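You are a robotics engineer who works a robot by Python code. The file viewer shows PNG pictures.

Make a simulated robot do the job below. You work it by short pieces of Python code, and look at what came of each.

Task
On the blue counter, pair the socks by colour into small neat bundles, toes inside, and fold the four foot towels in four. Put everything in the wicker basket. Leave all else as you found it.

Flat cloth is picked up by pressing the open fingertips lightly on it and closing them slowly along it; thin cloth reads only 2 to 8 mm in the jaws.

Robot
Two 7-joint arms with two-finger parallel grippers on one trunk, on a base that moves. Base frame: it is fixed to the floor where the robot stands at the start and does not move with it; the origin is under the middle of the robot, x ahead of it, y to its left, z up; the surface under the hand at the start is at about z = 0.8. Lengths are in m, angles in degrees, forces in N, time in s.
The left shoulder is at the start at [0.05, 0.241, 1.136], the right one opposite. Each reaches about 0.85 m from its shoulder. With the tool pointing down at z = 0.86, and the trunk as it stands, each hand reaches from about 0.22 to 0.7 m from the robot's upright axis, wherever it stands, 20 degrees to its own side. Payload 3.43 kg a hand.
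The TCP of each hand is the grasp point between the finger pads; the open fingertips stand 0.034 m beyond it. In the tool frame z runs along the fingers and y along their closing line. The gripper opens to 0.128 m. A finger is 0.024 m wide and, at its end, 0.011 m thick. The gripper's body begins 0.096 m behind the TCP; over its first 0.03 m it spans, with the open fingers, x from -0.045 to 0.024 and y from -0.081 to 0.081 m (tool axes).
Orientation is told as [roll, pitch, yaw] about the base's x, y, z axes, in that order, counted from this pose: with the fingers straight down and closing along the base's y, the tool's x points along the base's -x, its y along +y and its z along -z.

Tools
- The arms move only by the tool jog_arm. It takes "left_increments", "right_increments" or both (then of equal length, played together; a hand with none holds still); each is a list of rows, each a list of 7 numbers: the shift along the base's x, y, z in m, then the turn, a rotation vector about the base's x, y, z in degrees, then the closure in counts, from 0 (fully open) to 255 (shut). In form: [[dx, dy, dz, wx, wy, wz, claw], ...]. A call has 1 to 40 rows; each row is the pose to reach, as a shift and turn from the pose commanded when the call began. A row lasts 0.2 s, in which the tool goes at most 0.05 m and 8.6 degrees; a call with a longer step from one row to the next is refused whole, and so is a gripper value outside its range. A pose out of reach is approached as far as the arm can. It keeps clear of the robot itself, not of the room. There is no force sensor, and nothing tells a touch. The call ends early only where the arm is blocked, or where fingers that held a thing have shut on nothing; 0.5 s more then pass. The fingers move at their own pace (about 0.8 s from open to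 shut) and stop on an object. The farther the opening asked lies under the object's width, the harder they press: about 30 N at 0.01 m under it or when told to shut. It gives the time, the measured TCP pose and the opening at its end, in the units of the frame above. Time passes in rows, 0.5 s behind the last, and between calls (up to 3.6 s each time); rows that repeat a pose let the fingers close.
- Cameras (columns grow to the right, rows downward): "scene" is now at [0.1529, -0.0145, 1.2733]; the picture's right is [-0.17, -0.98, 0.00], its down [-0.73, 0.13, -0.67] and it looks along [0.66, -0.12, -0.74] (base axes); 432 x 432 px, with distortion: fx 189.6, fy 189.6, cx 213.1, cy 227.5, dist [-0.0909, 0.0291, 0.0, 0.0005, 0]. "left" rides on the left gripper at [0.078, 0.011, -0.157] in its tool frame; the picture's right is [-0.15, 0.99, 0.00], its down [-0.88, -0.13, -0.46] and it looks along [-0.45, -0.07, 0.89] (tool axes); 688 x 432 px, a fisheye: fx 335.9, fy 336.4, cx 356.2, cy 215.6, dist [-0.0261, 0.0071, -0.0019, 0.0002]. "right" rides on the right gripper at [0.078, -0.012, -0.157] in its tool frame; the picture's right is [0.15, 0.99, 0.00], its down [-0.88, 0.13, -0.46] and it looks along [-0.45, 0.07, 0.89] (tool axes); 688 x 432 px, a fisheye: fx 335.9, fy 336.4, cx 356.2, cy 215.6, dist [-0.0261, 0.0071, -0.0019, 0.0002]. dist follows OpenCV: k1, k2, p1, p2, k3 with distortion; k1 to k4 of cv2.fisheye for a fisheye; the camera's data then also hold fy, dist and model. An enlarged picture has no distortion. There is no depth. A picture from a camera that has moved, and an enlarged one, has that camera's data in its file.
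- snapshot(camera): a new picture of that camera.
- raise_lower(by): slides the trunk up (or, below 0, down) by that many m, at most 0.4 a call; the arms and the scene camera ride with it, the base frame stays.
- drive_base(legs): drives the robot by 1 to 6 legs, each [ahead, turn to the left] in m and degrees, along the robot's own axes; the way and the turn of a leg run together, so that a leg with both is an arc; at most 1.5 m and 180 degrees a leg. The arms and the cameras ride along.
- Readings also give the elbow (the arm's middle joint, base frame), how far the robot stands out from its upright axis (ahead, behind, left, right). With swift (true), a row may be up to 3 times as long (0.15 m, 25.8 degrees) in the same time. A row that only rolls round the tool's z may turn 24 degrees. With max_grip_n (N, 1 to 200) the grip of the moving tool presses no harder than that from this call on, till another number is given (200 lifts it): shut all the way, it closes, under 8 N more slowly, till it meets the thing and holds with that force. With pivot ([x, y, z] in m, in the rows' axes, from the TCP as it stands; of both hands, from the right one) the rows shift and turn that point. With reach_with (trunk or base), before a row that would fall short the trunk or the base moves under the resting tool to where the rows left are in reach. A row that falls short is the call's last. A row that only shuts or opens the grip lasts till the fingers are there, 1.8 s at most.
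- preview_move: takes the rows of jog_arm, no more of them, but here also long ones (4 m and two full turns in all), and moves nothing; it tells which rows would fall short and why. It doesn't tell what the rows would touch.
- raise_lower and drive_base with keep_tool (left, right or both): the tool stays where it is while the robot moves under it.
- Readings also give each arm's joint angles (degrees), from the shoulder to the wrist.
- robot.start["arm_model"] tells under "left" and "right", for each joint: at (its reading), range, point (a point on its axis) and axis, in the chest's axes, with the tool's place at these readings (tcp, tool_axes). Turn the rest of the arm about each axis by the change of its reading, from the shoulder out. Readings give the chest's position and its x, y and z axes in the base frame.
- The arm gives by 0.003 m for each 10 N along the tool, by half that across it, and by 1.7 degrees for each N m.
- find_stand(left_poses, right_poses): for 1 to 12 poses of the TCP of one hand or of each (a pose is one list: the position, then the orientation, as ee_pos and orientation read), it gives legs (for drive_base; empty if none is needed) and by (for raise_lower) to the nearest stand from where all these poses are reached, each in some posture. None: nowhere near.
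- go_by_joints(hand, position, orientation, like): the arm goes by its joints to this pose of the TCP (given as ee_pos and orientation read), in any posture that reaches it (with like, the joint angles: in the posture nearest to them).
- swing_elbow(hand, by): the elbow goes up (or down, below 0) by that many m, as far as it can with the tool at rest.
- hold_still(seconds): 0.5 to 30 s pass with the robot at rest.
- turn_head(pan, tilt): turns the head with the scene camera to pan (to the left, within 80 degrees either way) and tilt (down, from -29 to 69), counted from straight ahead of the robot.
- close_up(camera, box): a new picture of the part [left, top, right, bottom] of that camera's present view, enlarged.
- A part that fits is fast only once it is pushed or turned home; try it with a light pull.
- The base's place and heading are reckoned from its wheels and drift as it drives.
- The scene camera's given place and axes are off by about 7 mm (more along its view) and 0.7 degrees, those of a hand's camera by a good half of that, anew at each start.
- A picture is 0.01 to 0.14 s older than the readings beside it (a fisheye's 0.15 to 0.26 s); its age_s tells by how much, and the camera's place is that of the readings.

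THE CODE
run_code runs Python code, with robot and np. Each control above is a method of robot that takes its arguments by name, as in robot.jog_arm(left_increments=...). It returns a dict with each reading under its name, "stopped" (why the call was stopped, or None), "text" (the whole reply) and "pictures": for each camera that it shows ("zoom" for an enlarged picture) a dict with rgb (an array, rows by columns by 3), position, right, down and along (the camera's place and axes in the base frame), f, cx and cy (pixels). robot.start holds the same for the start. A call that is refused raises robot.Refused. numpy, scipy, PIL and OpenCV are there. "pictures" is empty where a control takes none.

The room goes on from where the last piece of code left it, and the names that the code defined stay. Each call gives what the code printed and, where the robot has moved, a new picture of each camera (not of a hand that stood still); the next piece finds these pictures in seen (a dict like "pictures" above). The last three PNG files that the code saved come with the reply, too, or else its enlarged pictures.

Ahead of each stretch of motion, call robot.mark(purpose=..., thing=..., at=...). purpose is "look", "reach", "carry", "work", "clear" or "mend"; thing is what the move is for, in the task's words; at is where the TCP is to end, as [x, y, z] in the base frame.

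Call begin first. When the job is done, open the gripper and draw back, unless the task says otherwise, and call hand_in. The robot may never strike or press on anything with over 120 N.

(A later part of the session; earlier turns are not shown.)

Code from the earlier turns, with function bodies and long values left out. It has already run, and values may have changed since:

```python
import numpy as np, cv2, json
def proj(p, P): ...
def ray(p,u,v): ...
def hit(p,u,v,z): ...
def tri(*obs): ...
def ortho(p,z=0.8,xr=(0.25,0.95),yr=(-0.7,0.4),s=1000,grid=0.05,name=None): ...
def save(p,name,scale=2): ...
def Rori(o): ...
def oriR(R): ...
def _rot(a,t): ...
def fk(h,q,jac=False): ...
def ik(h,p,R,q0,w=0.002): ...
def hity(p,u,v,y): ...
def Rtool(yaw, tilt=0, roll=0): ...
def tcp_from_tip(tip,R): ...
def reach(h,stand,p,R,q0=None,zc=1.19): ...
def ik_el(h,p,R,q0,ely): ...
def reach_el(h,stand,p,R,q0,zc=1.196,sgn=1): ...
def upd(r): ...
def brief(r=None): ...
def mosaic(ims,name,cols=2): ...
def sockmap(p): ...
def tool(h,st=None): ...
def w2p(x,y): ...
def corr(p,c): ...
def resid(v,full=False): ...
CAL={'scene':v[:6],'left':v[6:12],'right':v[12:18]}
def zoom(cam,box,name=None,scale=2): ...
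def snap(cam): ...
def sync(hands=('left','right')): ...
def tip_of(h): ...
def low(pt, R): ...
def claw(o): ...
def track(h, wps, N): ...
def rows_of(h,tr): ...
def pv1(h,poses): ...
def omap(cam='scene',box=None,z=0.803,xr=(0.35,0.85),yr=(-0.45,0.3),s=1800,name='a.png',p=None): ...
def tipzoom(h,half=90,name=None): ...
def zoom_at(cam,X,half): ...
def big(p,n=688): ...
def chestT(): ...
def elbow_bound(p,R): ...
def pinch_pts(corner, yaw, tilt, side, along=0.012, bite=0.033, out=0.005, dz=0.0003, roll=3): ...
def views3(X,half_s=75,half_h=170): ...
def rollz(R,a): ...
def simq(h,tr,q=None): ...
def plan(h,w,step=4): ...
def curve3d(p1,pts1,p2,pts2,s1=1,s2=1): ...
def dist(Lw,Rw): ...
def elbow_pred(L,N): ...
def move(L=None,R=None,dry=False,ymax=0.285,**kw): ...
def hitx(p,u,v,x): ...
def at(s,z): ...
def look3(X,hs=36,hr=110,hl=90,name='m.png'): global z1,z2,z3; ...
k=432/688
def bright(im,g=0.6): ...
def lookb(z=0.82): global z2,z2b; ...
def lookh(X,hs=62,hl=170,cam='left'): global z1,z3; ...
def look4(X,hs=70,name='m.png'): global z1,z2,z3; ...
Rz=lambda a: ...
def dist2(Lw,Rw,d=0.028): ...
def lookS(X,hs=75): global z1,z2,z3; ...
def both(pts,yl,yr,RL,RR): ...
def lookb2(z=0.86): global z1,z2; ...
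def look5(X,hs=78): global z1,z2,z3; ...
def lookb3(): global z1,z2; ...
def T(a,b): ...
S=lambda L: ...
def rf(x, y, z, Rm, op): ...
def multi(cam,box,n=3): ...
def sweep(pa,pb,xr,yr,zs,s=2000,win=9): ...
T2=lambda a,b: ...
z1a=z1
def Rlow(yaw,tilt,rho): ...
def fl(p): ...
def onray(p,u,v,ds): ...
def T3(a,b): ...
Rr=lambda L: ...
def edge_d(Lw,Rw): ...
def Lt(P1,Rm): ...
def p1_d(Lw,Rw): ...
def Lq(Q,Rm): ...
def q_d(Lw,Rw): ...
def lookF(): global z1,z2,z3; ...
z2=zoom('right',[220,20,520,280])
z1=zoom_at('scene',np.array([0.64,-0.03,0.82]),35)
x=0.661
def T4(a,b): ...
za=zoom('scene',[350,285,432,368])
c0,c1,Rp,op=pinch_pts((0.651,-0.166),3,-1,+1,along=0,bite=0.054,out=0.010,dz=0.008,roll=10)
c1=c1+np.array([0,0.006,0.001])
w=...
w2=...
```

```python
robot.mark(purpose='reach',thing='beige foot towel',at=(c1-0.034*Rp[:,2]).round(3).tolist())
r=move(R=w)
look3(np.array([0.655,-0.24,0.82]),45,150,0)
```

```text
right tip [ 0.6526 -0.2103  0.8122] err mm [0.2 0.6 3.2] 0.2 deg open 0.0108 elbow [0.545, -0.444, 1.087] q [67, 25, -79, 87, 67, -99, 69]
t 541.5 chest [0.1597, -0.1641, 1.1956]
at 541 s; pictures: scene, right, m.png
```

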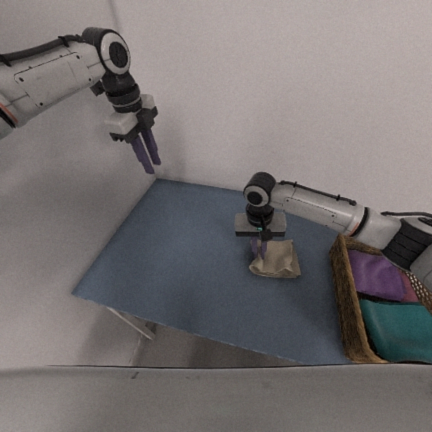

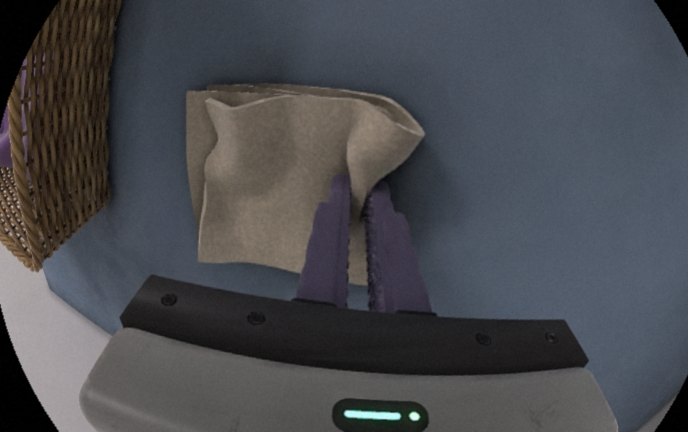

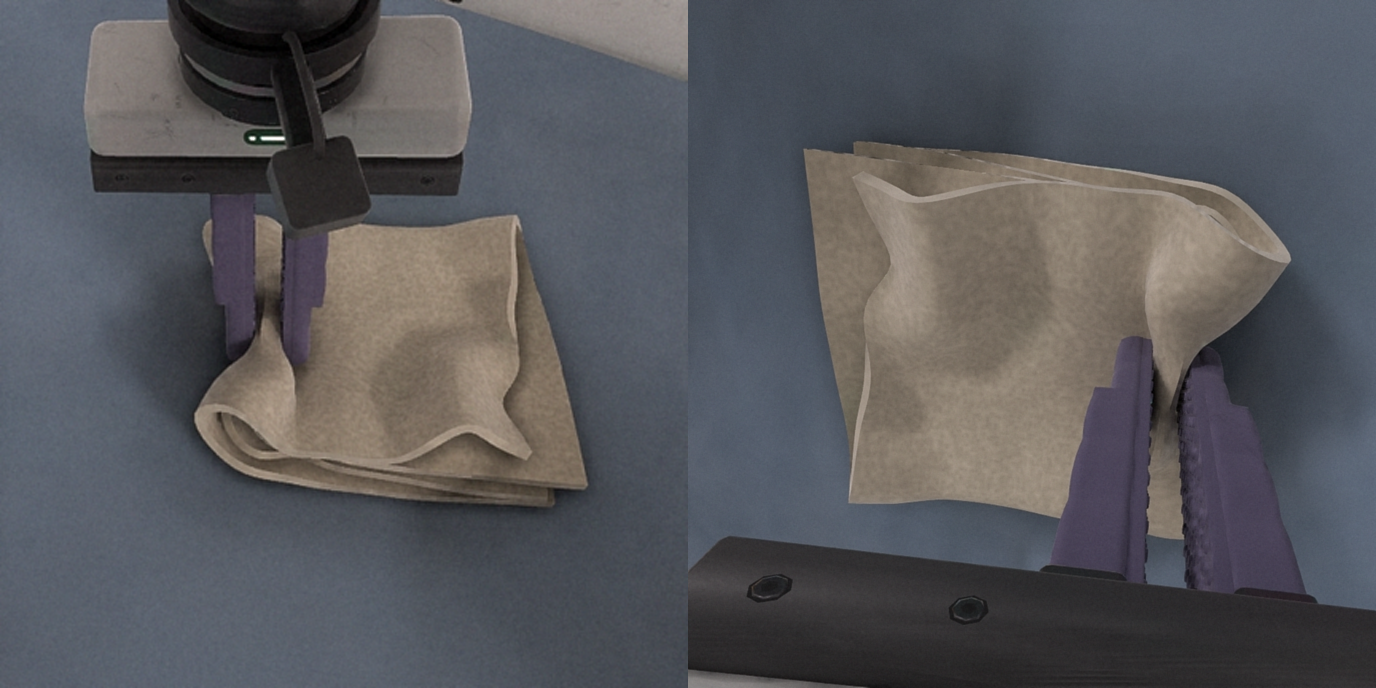

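```python
robot.mark(purpose='carry',thing='beige foot towel',at=[0.484,-0.53,0.935])
w=[(3,np.array([0.650,-0.235,0.875]),Rtool(3,-1,-5),None),(6,np.array([0.644,-0.27,0.975]),Rtool(3,0,4),None),(9,np.array([0.634,-0.305,1.045]),Rtool(3,1,12),None)]
r=move(R=w)
look3(np.array([0.634,-0.30,0.97]),60,150,0)
```

```text
right tip [ 0.6342 -0.3051  1.0461] err mm [0.1 0.1 1.1] 0.4 deg open 0.0094 elbow [0.493, -0.593, 1.18] q [82, 56, -58, 108, 99, -105, 62]
t 543.7 chest [0.1601, -0.164, 1.1957]
at 544 s; pictures: scene, right, m.png
```

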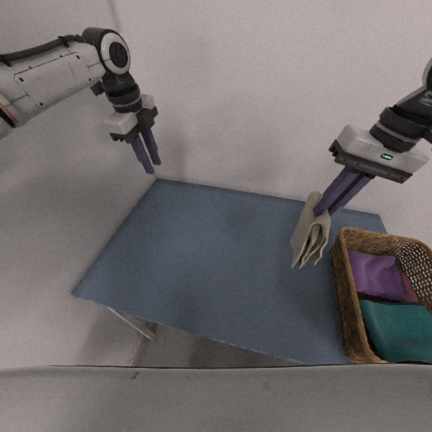

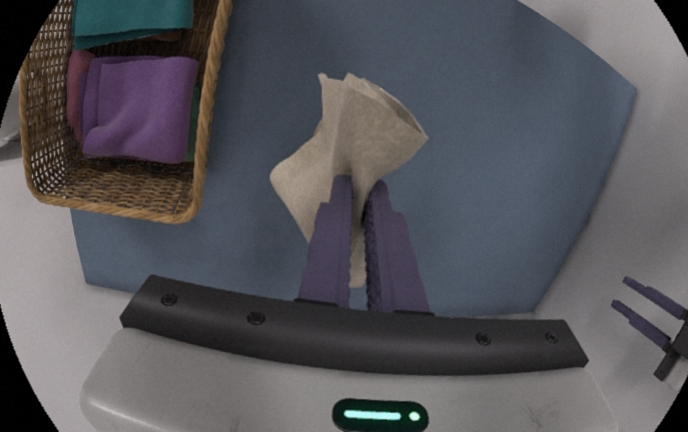

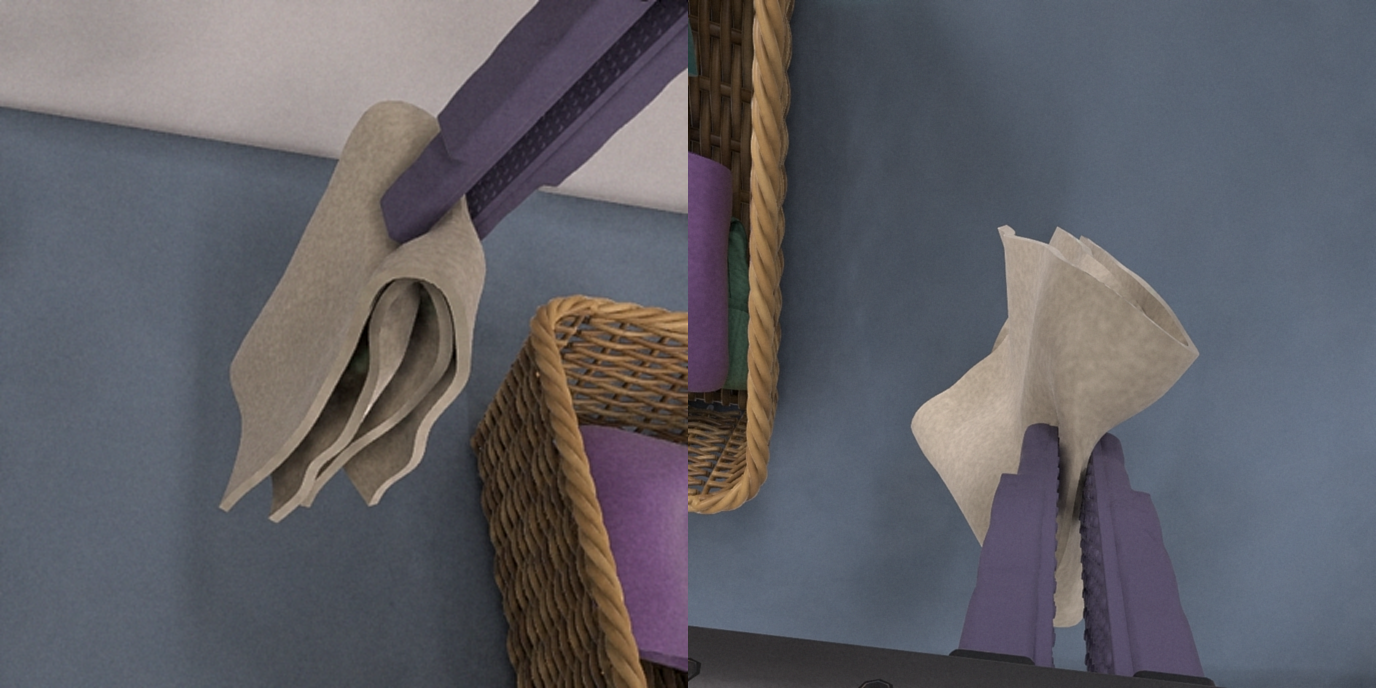

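```python
print('top',T4((374,503),(1005,229)),'2nd',T4((305,505),(1058,229)),'3rd',T4((275,519),(1085,237)))
for x_ in(0.57,0.585,0.60): print(hitx(z1,225*k,508*k,x_).round(3))
w=[(3,np.array([0.622,-0.365,1.08]),Rtool(3,2,16),None),(7,np.array([0.56,-0.505,1.08]),Rtool(3,2,18),None),(12,np.array([0.490,-0.620,1.055]),Rtool(3,-1,9),None),(14,np.array([0.487,-0.632,1.035]),Rtool(3,-1,5),None)]
plan('right',w,2)
```

```text
top ([0.573, -0.323, 0.934], 0.0001) 2nd ([0.57, -0.297, 0.926], 0.0013) 3rd ([0.569, -0.283, 0.917], 0.0026)
[ 0.57  -0.263  0.914]
[ 0.585 -0.271  0.89 ]
[ 0.6   -0.278  0.866]
  right 2 [83, 63, -54, 108, 103, -105, 58] [ 0.468 -0.619  1.187]
  right 4 [81, 74, -51, 109, 108, -105, 50] [ 0.419 -0.656  1.192]
  right 6 [78, 90, -50, 111, 115, -104, 37] [ 0.338 -0.69   1.205]
  right 8 [77, 101, -52, 110, 117, -105, 25] [ 0.28  -0.699  1.218]
  right 10 [77, 110, -55, 110, 115, -107, 16] [ 0.235 -0.698  1.227]
  right 12 [77, 115, -58, 110, 112, -106, 10] [ 0.212 -0.695  1.232]
  right 14 [76, 116, -61, 113, 108, -103, 9] [ 0.203 -0.693  1.234]
  step 0.043 2.0 every row is in reach
at 545 s; pictures: scene
```

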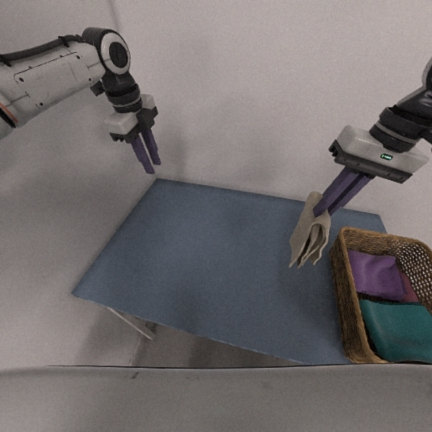

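```python
r=move(R=w)
z1=zoom('scene',[340,255,432,368]); z2=zoom('right',[180,0,540,320])
mosaic([bright(big(z1)),bright(z2['rgb'])],'m.png')
```

```text
right tip [ 0.4871 -0.632   1.0358] err mm [-0.  -0.3  0.7] 0.5 deg open 0.0094 elbow [0.197, -0.689, 1.253] q [69, 119, -57, 113, 110, -99, 8]
t 548.4 chest [0.16, -0.1642, 1.195]
at 549 s; pictures: scene, right, m.png
```

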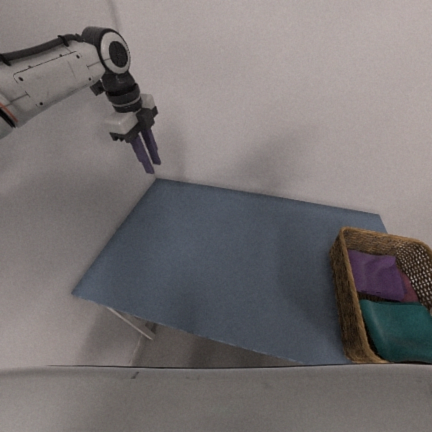

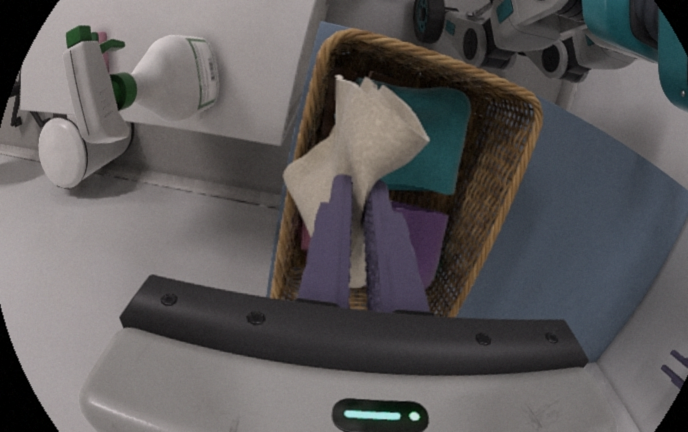

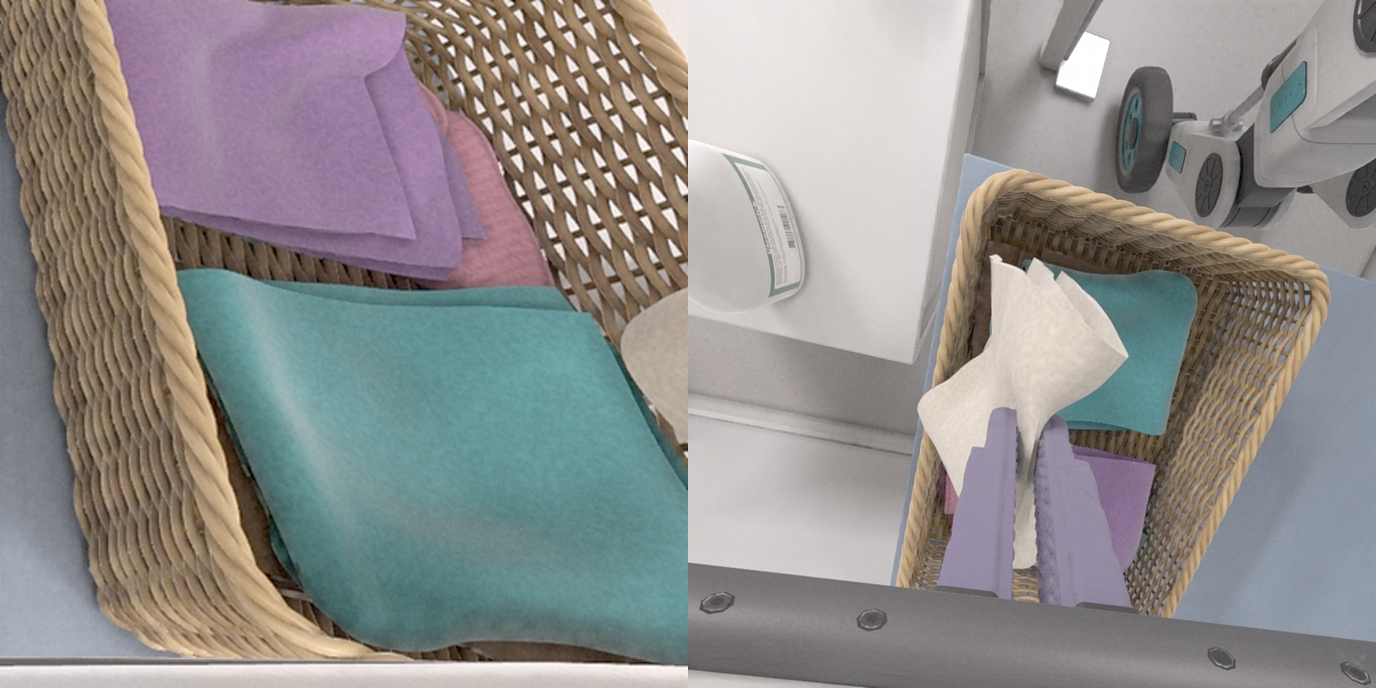

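```python
for z_ in(0.92,0.94,0.96): print('loop',hit(z2,918-688,405,z_).round(3),'top',hit(z2,995-688,256,z_).round(3),'2nd',hit(z2,1035-688,260,z_).round(3),'3rd',hit(z2,1062-688,273,z_).round(3))
kx=ky=k
print('teal far-left',tri((z1,180*k,272*k),(z2,1163-688,433)))
for z_ in(0.86,0.875): print('teal near-left',hit(z2,1193-688,280,z_).round(3),'far-right',hit(z1,590*k,313*k,z_).round(3),'near-right',hit(z2,1024-688,260,z_).round(3))
print('rim right',hit(z2,947-688,320,0.91).round(3),hit(z2,930-688,400,0.91).round(3),'inner',hit(z2,955-688,322,0.91).round(3))
xr=(0.40,0.56); yr=(-0.62,-0.45); zs=np.arange(0.83,0.91,0.001)
pa=multi('scene',[362,295,432,365],3); pb=multi('right',[330,70,490,230],3)
Hm,Cm=sweep(fl(pa),fl(pb),xr,yr,zs,s=2000,win=12)
print('      '+' '.join('%5.2f'%y for y in np.arange(-0.47,-0.611,-0.02)))
for x in np.arange(0.54,0.41,-0.02):
    print('%.2f  '%x+' '.join(('%5.0f'%((Hm[int((xr[1]-x)*2000),int((yr[1]-y)*2000)]-0.8)*1000) if Cm[int((xr[1]-x)*2000),int((yr[1]-y)*2000)]>0.3 else '    .') for y in np.arange(-0.47,-0.611,-0.02)))
mosaic([bright(pb['rgb'].astype(np.uint8))],'m.png')
```

```text
loop [ 0.524 -0.685  0.92 ] top [ 0.424 -0.651  0.92 ] 2nd [ 0.421 -0.627  0.92 ] 3rd [ 0.425 -0.609  0.92 ]
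loop [ 0.516 -0.684  0.94 ] top [ 0.423 -0.652  0.94 ] 2nd [ 0.42 -0.63  0.94] 3rd [ 0.424 -0.613  0.94 ]
loop [ 0.509 -0.683  0.96 ] top [ 0.422 -0.653  0.96 ] 2nd [ 0.419 -0.633  0.96 ] 3rd [ 0.423 -0.617  0.96 ]
teal far-left (array([ 0.53697273, -0.47595888,  0.85583365]), [0.0009032939360784234, 0.0009032939360785841])
teal near-left [ 0.413 -0.498  0.86 ] far-right [ 0.55  -0.641  0.86 ] near-right [ 0.425 -0.626  0.86 ]
teal near-left [ 0.413 -0.505  0.875] far-right [ 0.542 -0.625  0.875] near-right [ 0.424 -0.628  0.875]
rim right [ 0.467 -0.673  0.91 ] [ 0.522 -0.678  0.91 ] inner [ 0.467 -0.668  0.91 ]
      -0.47 -0.49 -0.51 -0.53 -0.55 -0.57 -0.59 -0.61
0.54      .     .     .     .     .     .     .     .
0.52      .     .     .     .     .     .     .     .
0.50      .     .     .     .     .     .     .     .
0.48      .     .     .     .     .     .     .     .
0.46      .     .     .     .     .     .     .     .
0.44      .     .     .     .     .     .     .     .
0.42      .     .     .     .     .     .     .     .
at 549 s; pictures: m.png
```

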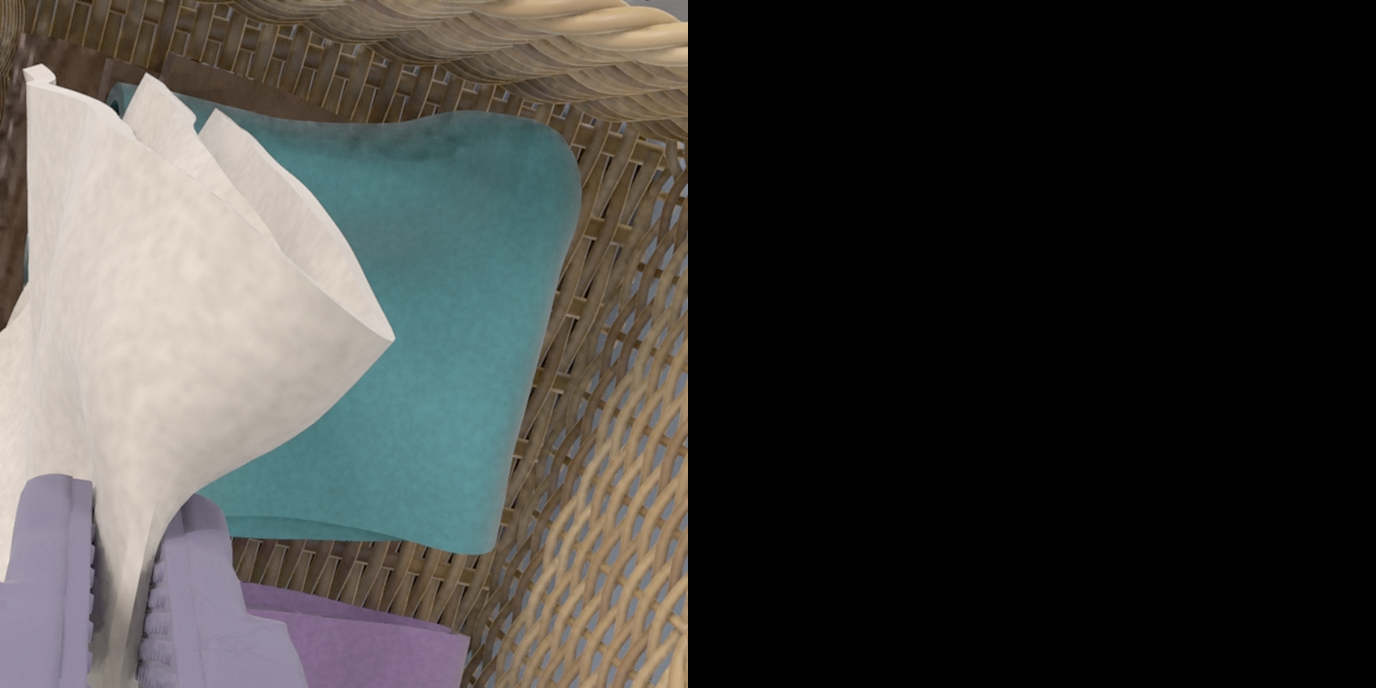

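```python
robot.mark(purpose='look',thing='wicker basket',at=(tip_of('right')+[0,0,0.034]).round(3).tolist())
r=upd(robot.turn_head(pan=-45,tilt=48))
Xk=np.array([0.49,-0.59,0.92])
def lookK():
    global z1,z2
    z1=zoom_at('scene',Xk,62); z2=zoom('right',[220,20,520,290])
    mosaic([bright(big(z1)),bright(z2['rgb'])],'m.png')
lookK()
```

```text
at 551 s; pictures: scene, m.png
```

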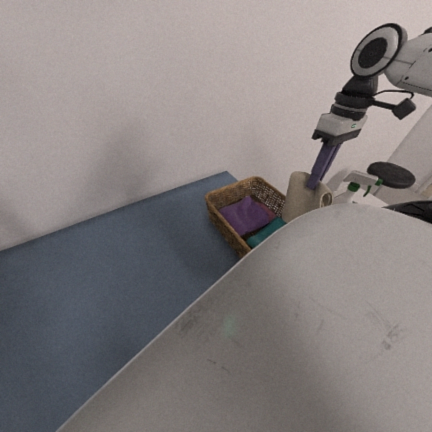

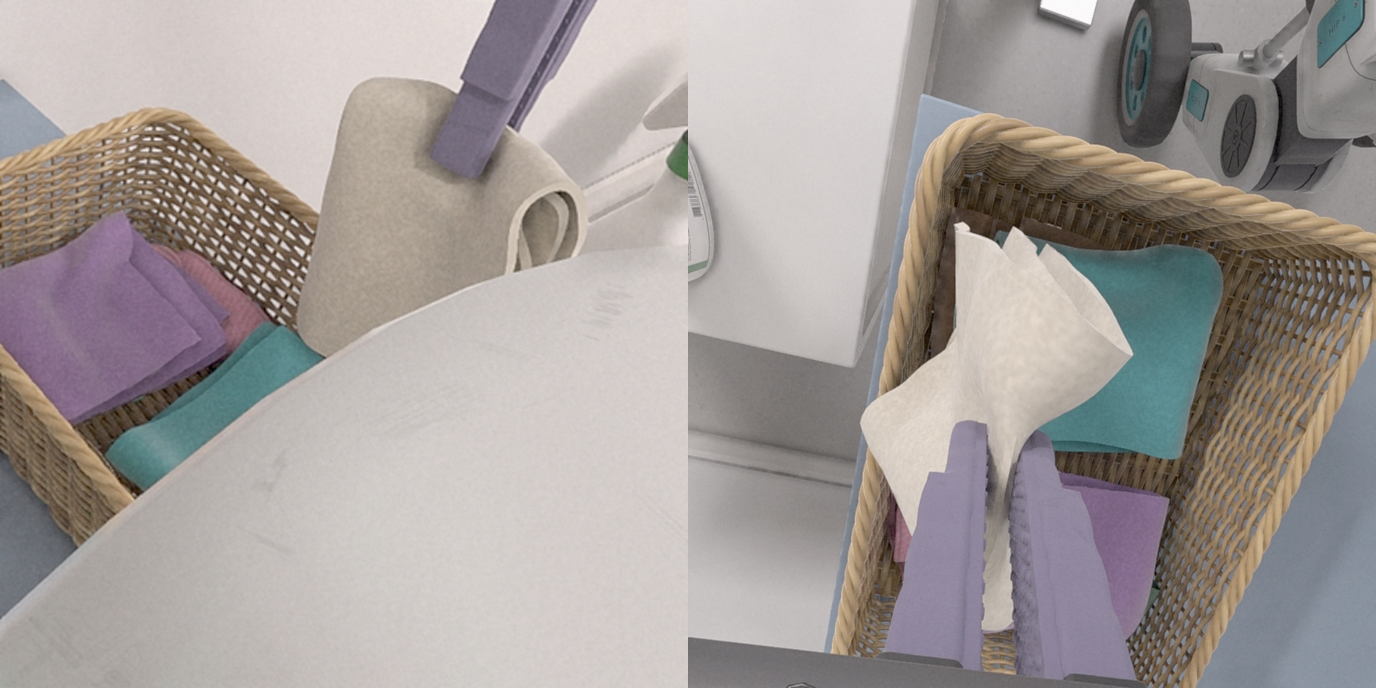

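```python
r=upd(robot.turn_head(pan=-18,tilt=60))
lookK(); print(z1['position'])
```

```text
[ 0.29304521 -0.15085732  1.32704926]
at 552 s; pictures: scene, m.png
```

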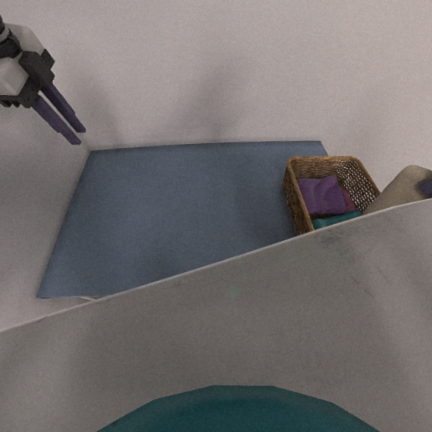

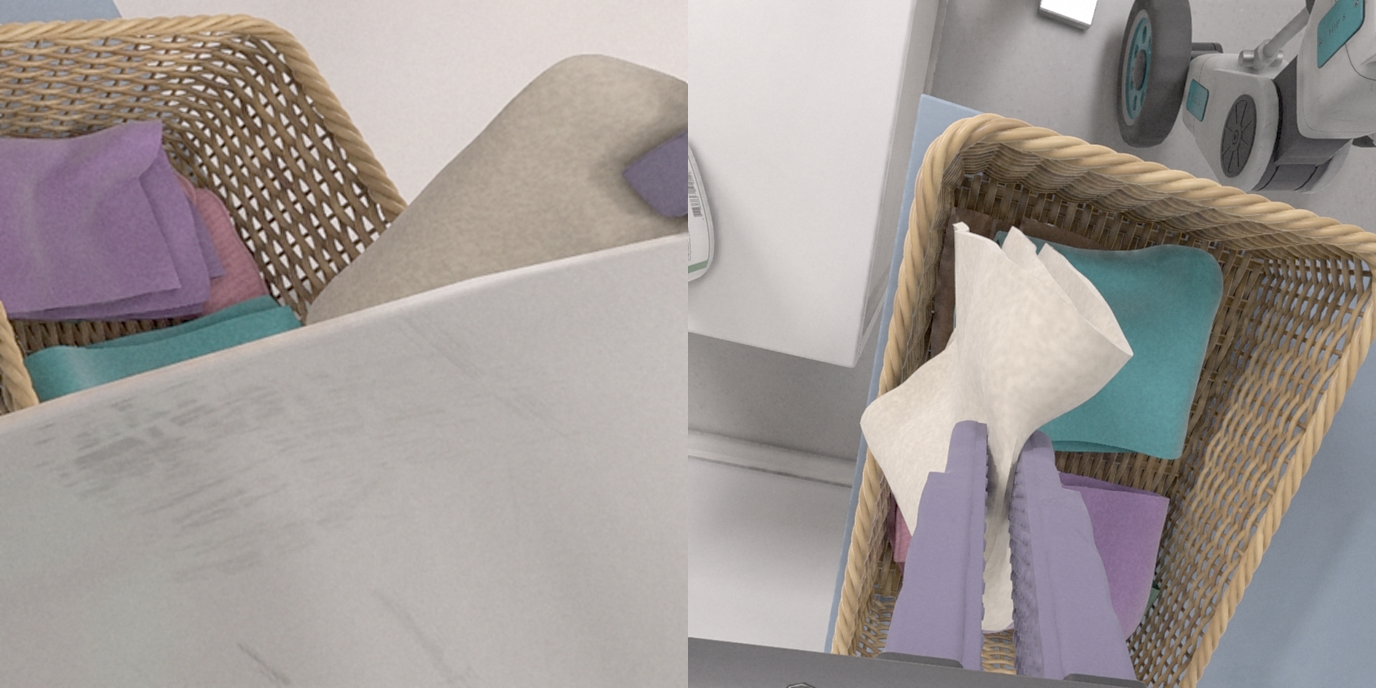

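```python
c,Rc=chestT()
P0=Rc.T@(z1a['position']-c); P2=Rc.T@(z1['position']-c); print(P0,P2)
# model: camera = h + Rz(pan) @ (a + Ry(tilt)@[r,0,s])
from scipy.optimize import least_squares
qn=snap('scene')
# chest edge from two views: planes through each camera
def plane(p,uv1,uv2): n=np.cross(ray(p,*uv1),ray(p,*uv2)); return n/np.linalg.norm(n),p['position']
n1,o1=plane(qn,(0,331),(431,199))
n0,o0=plane(za,(20*k,657*k),(680*k,661*k))
d=np.cross(n0,n1); d/=np.linalg.norm(d); X0=np.linalg.solve(np.array([n0,n1,d]),[n0@o0,n1@o1,d@c]); print('edge',Rc.T@(X0-c),Rc.T@d)
print(za['position'],Rc.T@(za['position']-c))
```

```text
[0.14564129 0.00582014 0.14718414] [ 0.13295327 -0.01428231  0.13204926]
edge [ 0.14914538 -0.00325263  0.07471596] [-0.01227026 -0.9997856  -0.01902891]
[ 0.30133123 -0.12847627  1.34328355] [0.1456621  0.00591924 0.14828355]
at 552 s; pictures: none, as the robot has not moved
```

```python
r=upd(robot.turn_head(pan=-24,tilt=34))
lookK(); print(z1['position'])
```

```text
[ 0.31261096 -0.16182811  1.36134553]
at 554 s; pictures: scene, m.png
```

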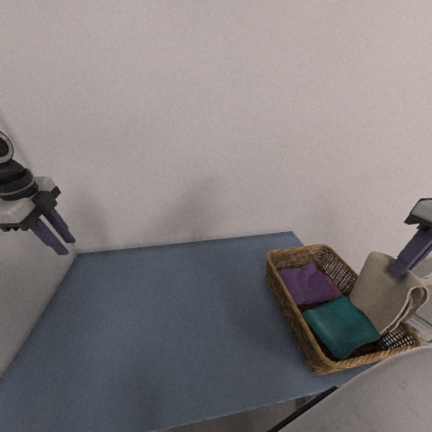

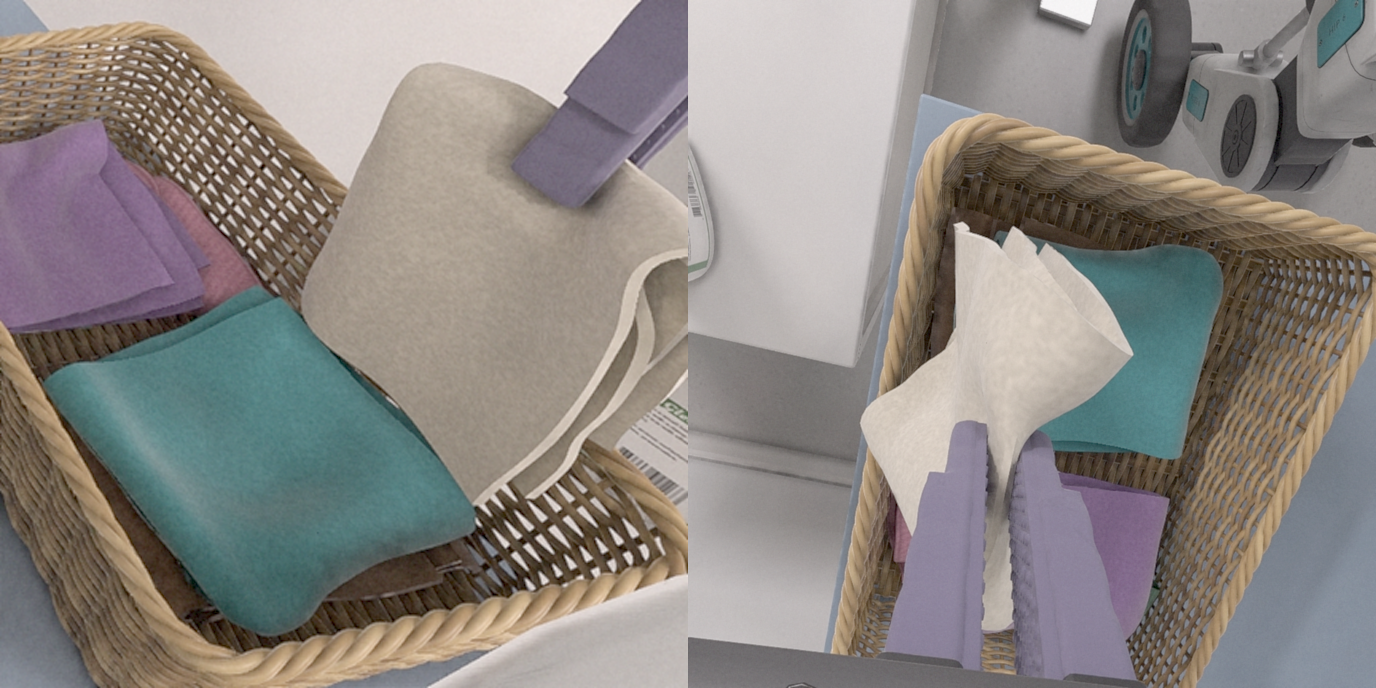

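```python
print('teal near-right',T4((474,522),(998,233)),'teal far-left',T4((50,376),(1178,457)))
print('3rd',T4((530,495),(1046,244)))
for x_ in(0.42,0.43,0.44): print('bottom',hitx(z1,478*k,505*k,x_).round(3),proj(z2,hitx(z1,478*k,505*k,x_)).round(0)+[688,0])
for y_ in(-0.59,-0.605,-0.62): print('bottom far',hity(z1,303*k,315*k,y_).round(3),'mid',hity(z1,400*k,405*k,y_).round(3))
for z_ in (0.86,0.87): print('teal far-right',hit(z1,283*k,297*k,z_).round(3))
```

```text
teal near-right ([0.424, -0.626, 0.864], 0.0016) teal far-left ([0.537, -0.476, 0.856], 0.0011)
3rd ([0.419, -0.61, 0.919], 0.0047)
bottom [ 0.42  -0.603  0.899] [1053.  237.]
bottom [ 0.43  -0.644  0.856] [964. 234.]
bottom [ 0.44  -0.685  0.813] [891. 232.]
bottom far [ 0.512 -0.59   0.913] mid [ 0.459 -0.59   0.919]
bottom far [ 0.519 -0.605  0.897] mid [ 0.464 -0.605  0.904]
bottom far [ 0.526 -0.62   0.881] mid [ 0.469 -0.62   0.888]
teal far-right [ 0.548 -0.638  0.86 ]
teal far-right [ 0.543 -0.629  0.87 ]
at 554 s; pictures: none, as the robot has not moved
```

```python
robot.mark(purpose='carry',thing='beige foot towel',at=[0.487,-0.51,0.935])
w=[(4,np.array([0.487,-0.640,0.999]),Rtool(3,-1,1),None),(7,np.array([0.487,-0.598,0.984]),Rtool(3,-1,-4),None),(10,np.array([0.487,-0.562,0.952]),Rtool(3,-2,-8),None),(15,np.array([0.487,-0.517,0.900]),Rtool(3,-4,-12),None)]
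plan('right',w,3)
r=move(R=w)
Xk=np.array([0.49,-0.56,0.89]); lookK()
```

```text
right 3 [68, 119, -62, 116, 106, -94, 9] [ 0.195 -0.688  1.255]
  right 6 [67, 118, -62, 124, 101, -92, 17] [ 0.203 -0.69   1.255]
  right 9 [63, 112, -61, 133, 95, -91, 32] [ 0.235 -0.695  1.249]
  right 12 [59, 103, -63, 137, 87, -91, 45] [ 0.281 -0.698  1.23 ]
  right 15 [56, 95, -65, 138, 81, -94, 53] [ 0.319 -0.694  1.207]
  step 0.019 1.7 every row is in reach
right tip [ 0.4866 -0.5169  0.9008] err mm [-0.4  0.   0.8] 0.2 deg open 0.0094 elbow [0.318, -0.694, 1.209] q [54, 95, -63, 138, 82, -94, 53]
t 556.9 chest [0.1602, -0.1642, 1.195]
at 557 s; pictures: scene, right, m.png
```

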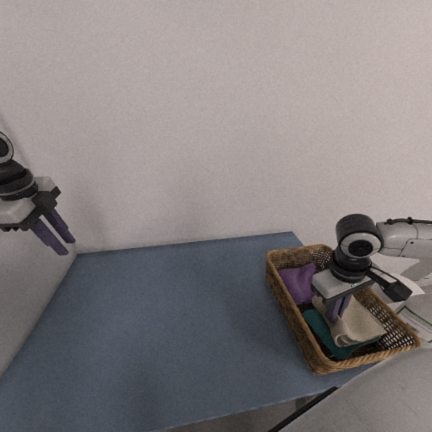

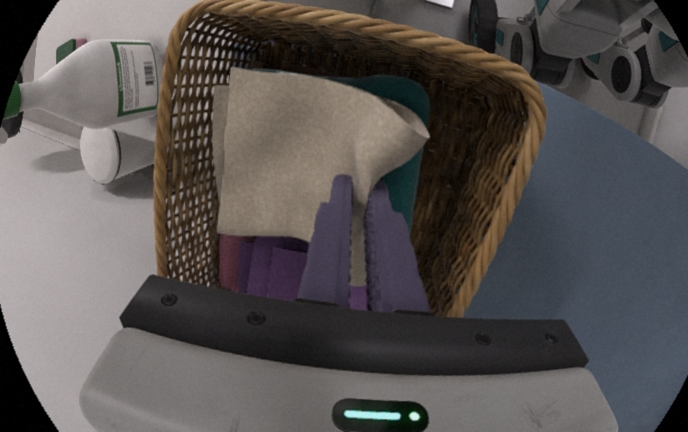

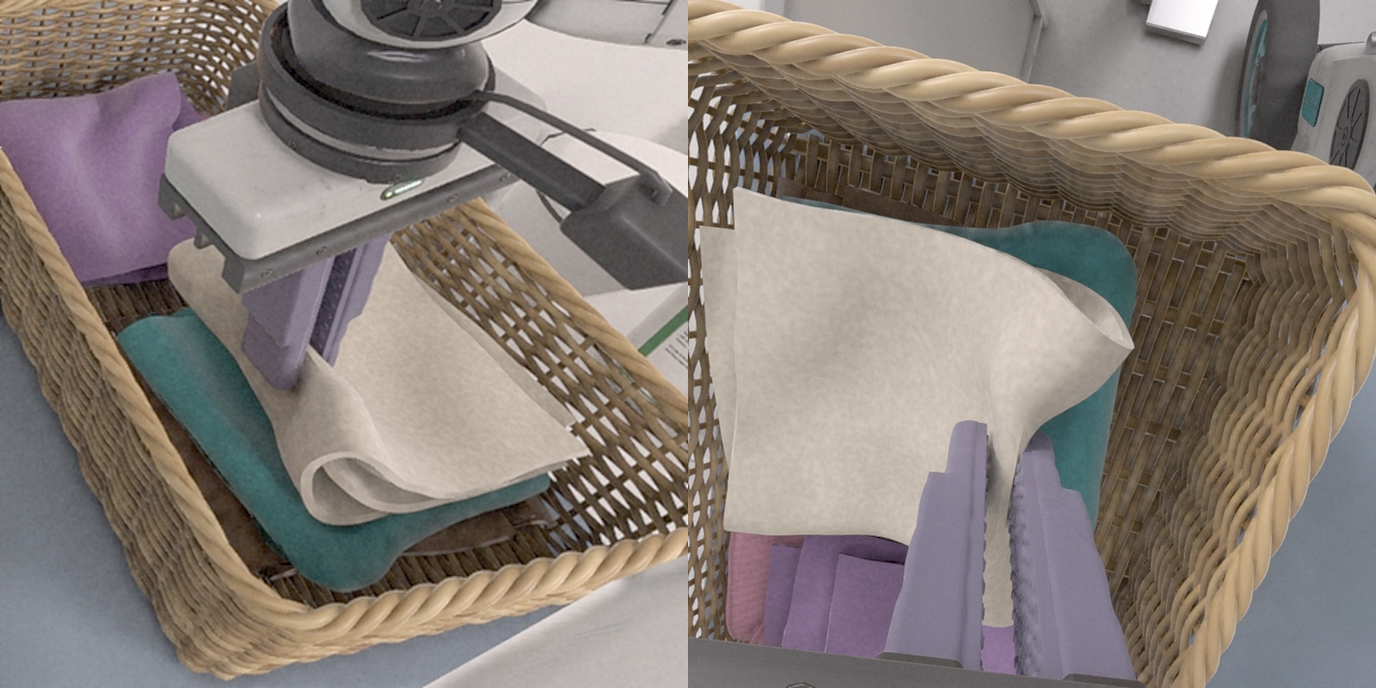

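```python
robot.mark(purpose='clear',thing='beige foot towel',at=[0.52,-0.51,1.04])
w=[(1,np.array([0.487,-0.515,0.897]),Rtool(3,-4,-12),None),(6,np.array([0.487,-0.494,0.901]),Rtool(3,-4,-7),0.062),(7,None,None,None)]
r=move(R=w); lookK()
```

```text
right tip [ 0.4869 -0.4942  0.9021] err mm [-0.2 -0.2  1.1] 0.1 deg open 0.0619 elbow [0.319, -0.694, 1.209] q [54, 95, -62, 138, 85, -91, 53]
t 558.4 chest [0.1599, -0.1642, 1.195]
at 559 s; pictures: scene, right, m.png
```

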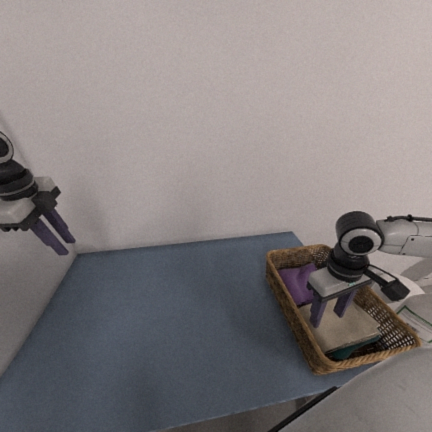

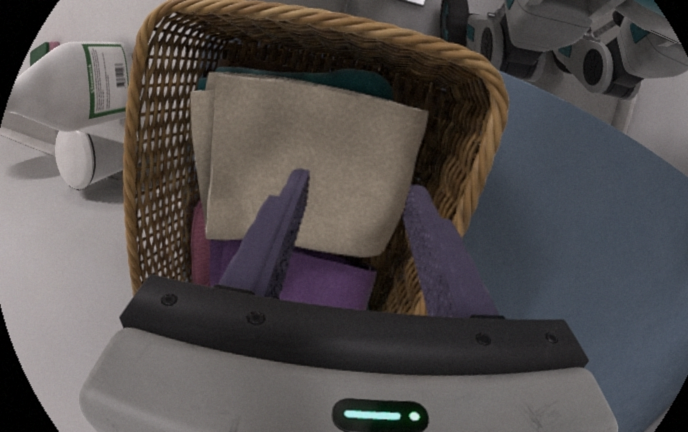

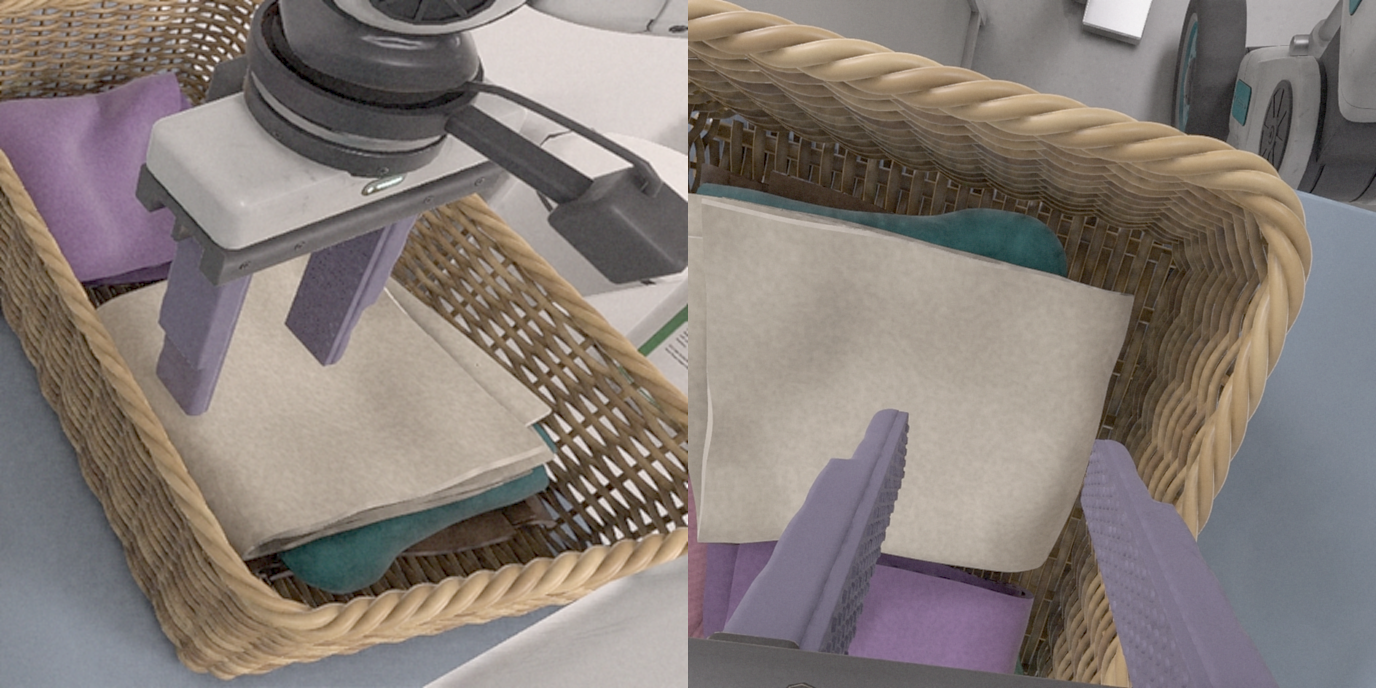

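```python
w=[(3,np.array([0.492,-0.497,0.955]),Rtool(3,-4,-2),None),(8,np.array([0.58,-0.51,1.03]),Rtool(3,-2,8),0.11)]
plan('right',w,3)
r=move(R=w)
z1=zoom_at('scene',np.array([0.56,-0.55,0.87]),70); z2=zoom('right',[190,0,490,300])
mosaic([bright(big(z1)),bright(z2['rgb'])],'m.png')
```

```text
right 3 [60, 100, -56, 135, 98, -94, 45] [ 0.296 -0.697  1.223]
  right 6 [65, 93, -49, 119, 104, -103, 37] [ 0.327 -0.693  1.207]
  right 8 [67, 89, -47, 110, 105, -106, 33] [ 0.345 -0.688  1.2  ]
  step 0.031 2.0 every row is in reach
right tip [ 0.58   -0.5099  1.0311] err mm [-0.   0.1  1.1] 0.1 deg open 0.1098 elbow [0.345, -0.688, 1.2] q [65, 89, -45, 110, 105, -106, 33]
t 560.9 chest [0.16, -0.1642, 1.195]
at 561 s; pictures: scene, right, m.png
```

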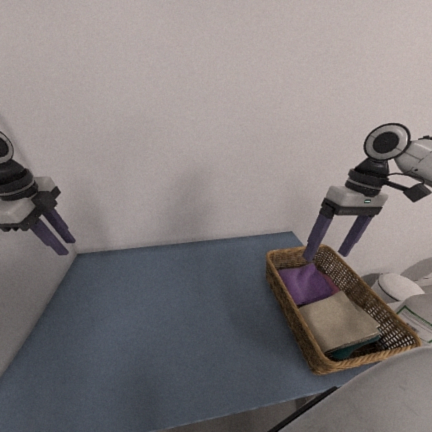

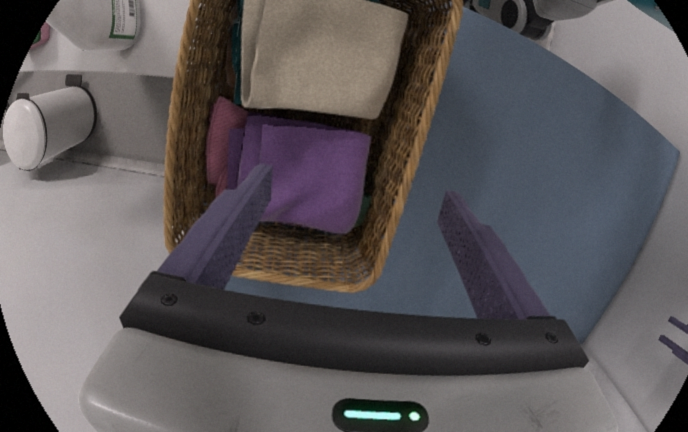

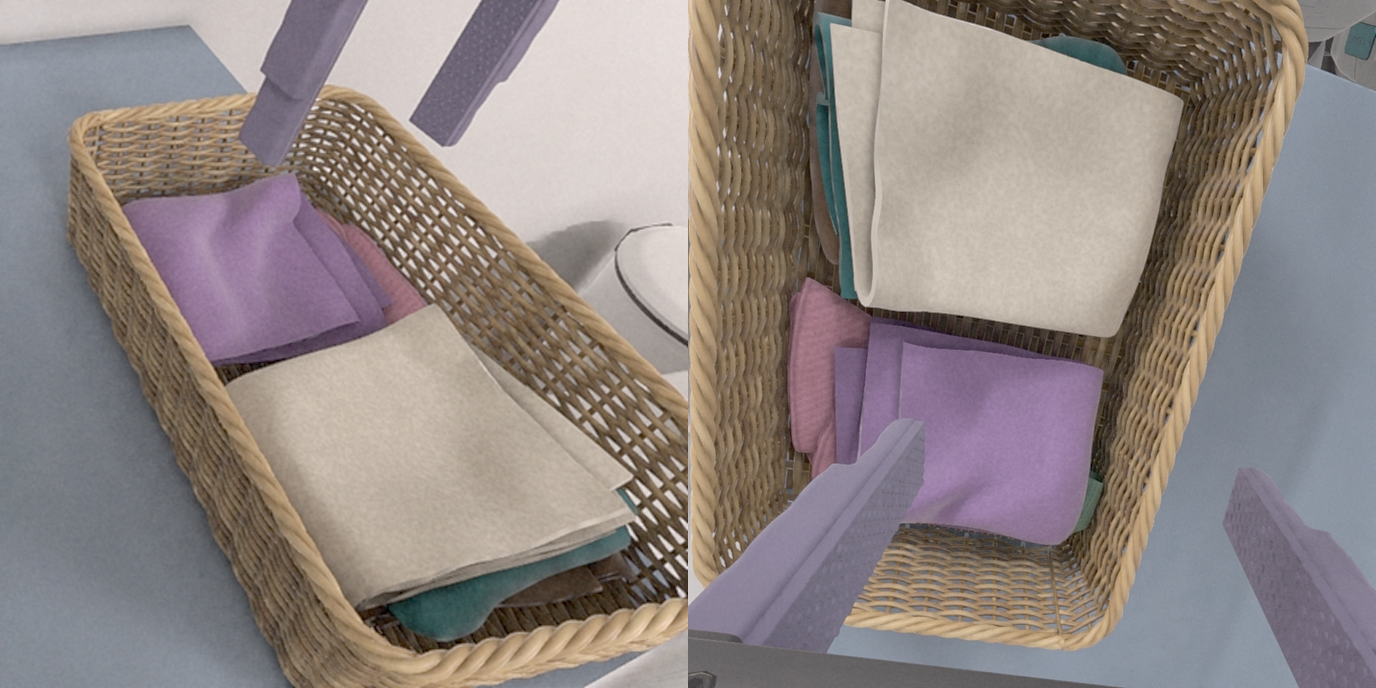

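```python
print('beige far-right',T4((436,306),(868,307)),'beige far-left',T4((228,385),(1115,335)),'near-left',T4((358,608),(1182,100)))
print('purple top corner',T4((358,320),(903,343)),'2nd',T4((385,322),(872,322)),'bottom',T4((391,303),(835,348)))
qs=snap('scene'); q0=robot.start['pictures']['scene']
o1=ortho(qs,0.91,(0.30,0.84),(-0.83,-0.29),1274,0.05); o0=ortho(q0,0.91,(0.30,0.84),(-0.83,-0.29),1274,0.05)
za=zoom('right',[195,85,285,205]); zb=zoom('right',[330,170,400,240])
mosaic([bright(o0),bright(o1),bright(za['rgb']),bright(zb['rgb'])],'m.png')
```

```text
beige far-right ([0.554, -0.604, 0.896], 0.0039) beige far-left ([0.55, -0.467, 0.861], 0.0025) near-left ([0.428, -0.46, 0.861], 0.0026)
purple top corner ([0.579, -0.59, 0.848], 0.0027) 2nd ([0.572, -0.607, 0.848], 0.0008) bottom ([0.591, -0.629, 0.84], 0.0029)
at 561 s; pictures: m.png
```

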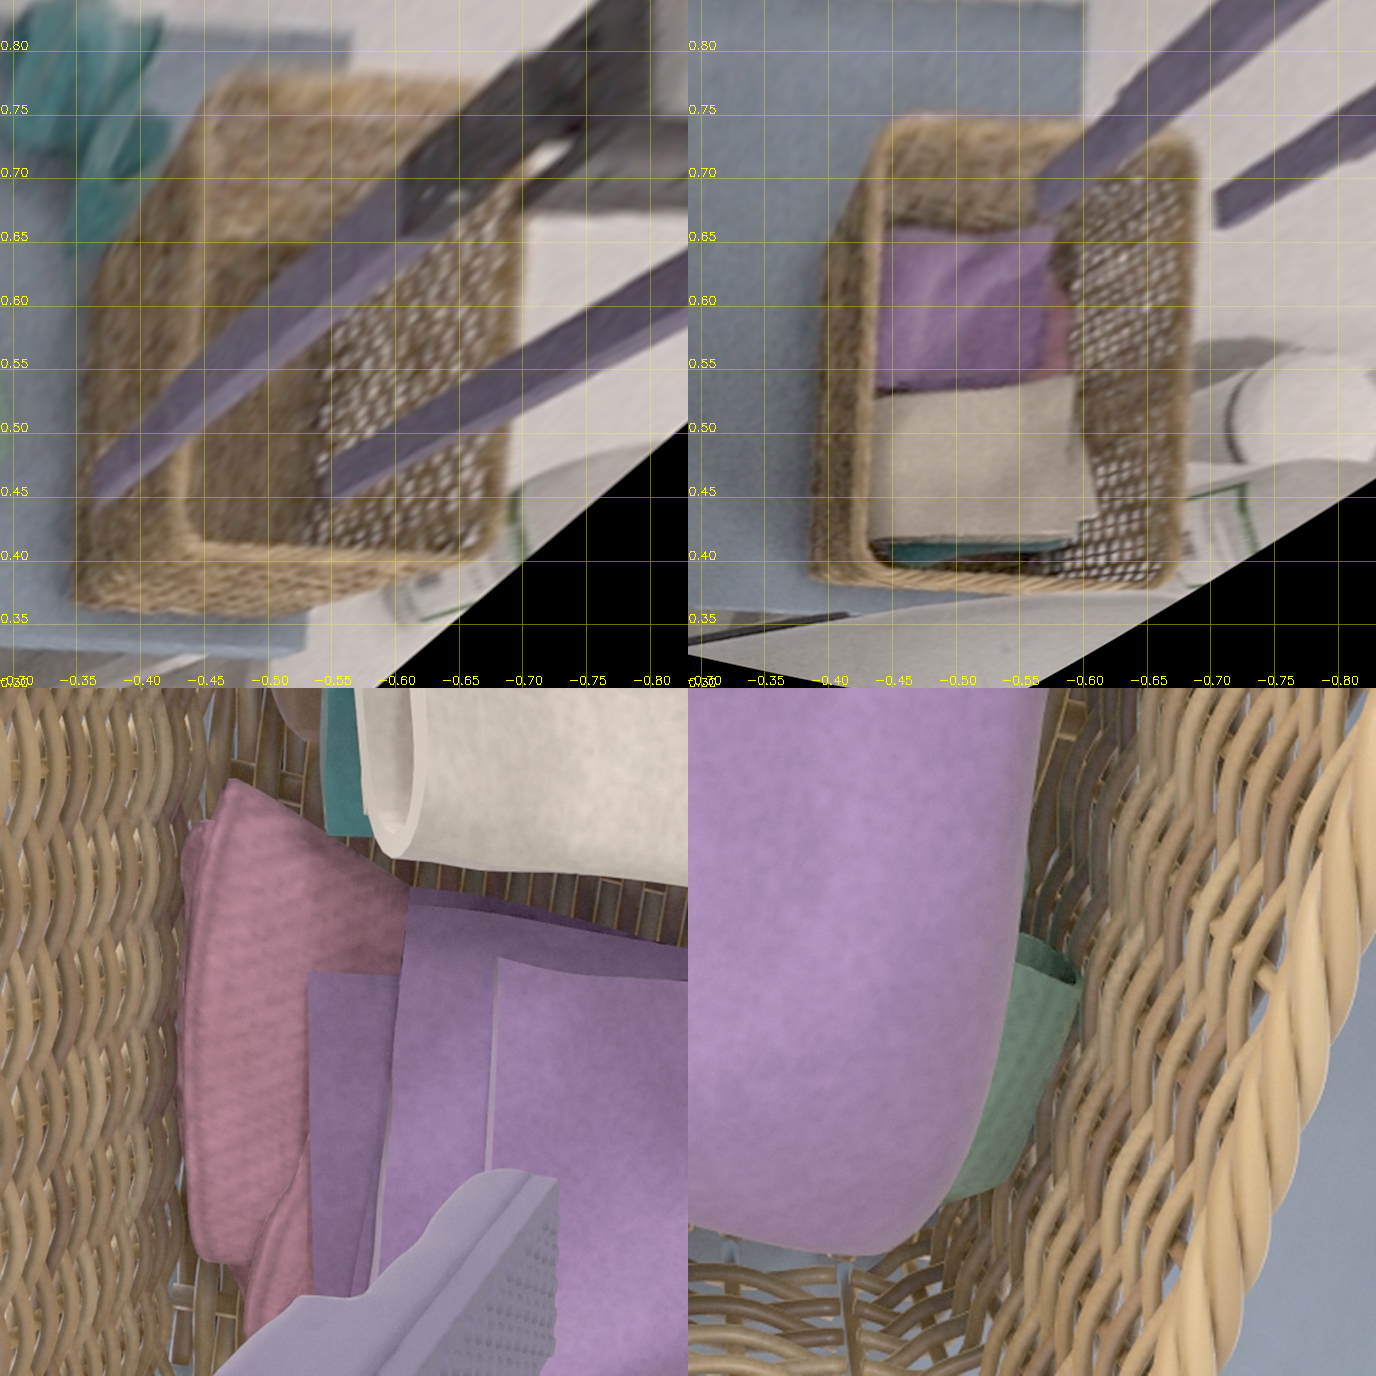

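```python
o1=ortho(qs,0.80,(0.30,1.05),(-0.90,-0.15),917,0.05); o0=ortho(corr(q0,CAL['scene']),0.80,(0.30,1.05),(-0.90,-0.15),917,0.05)
mosaic([bright(o0),bright(o1)],'m.png')
```

```text
at 561 s; pictures: m.png
```

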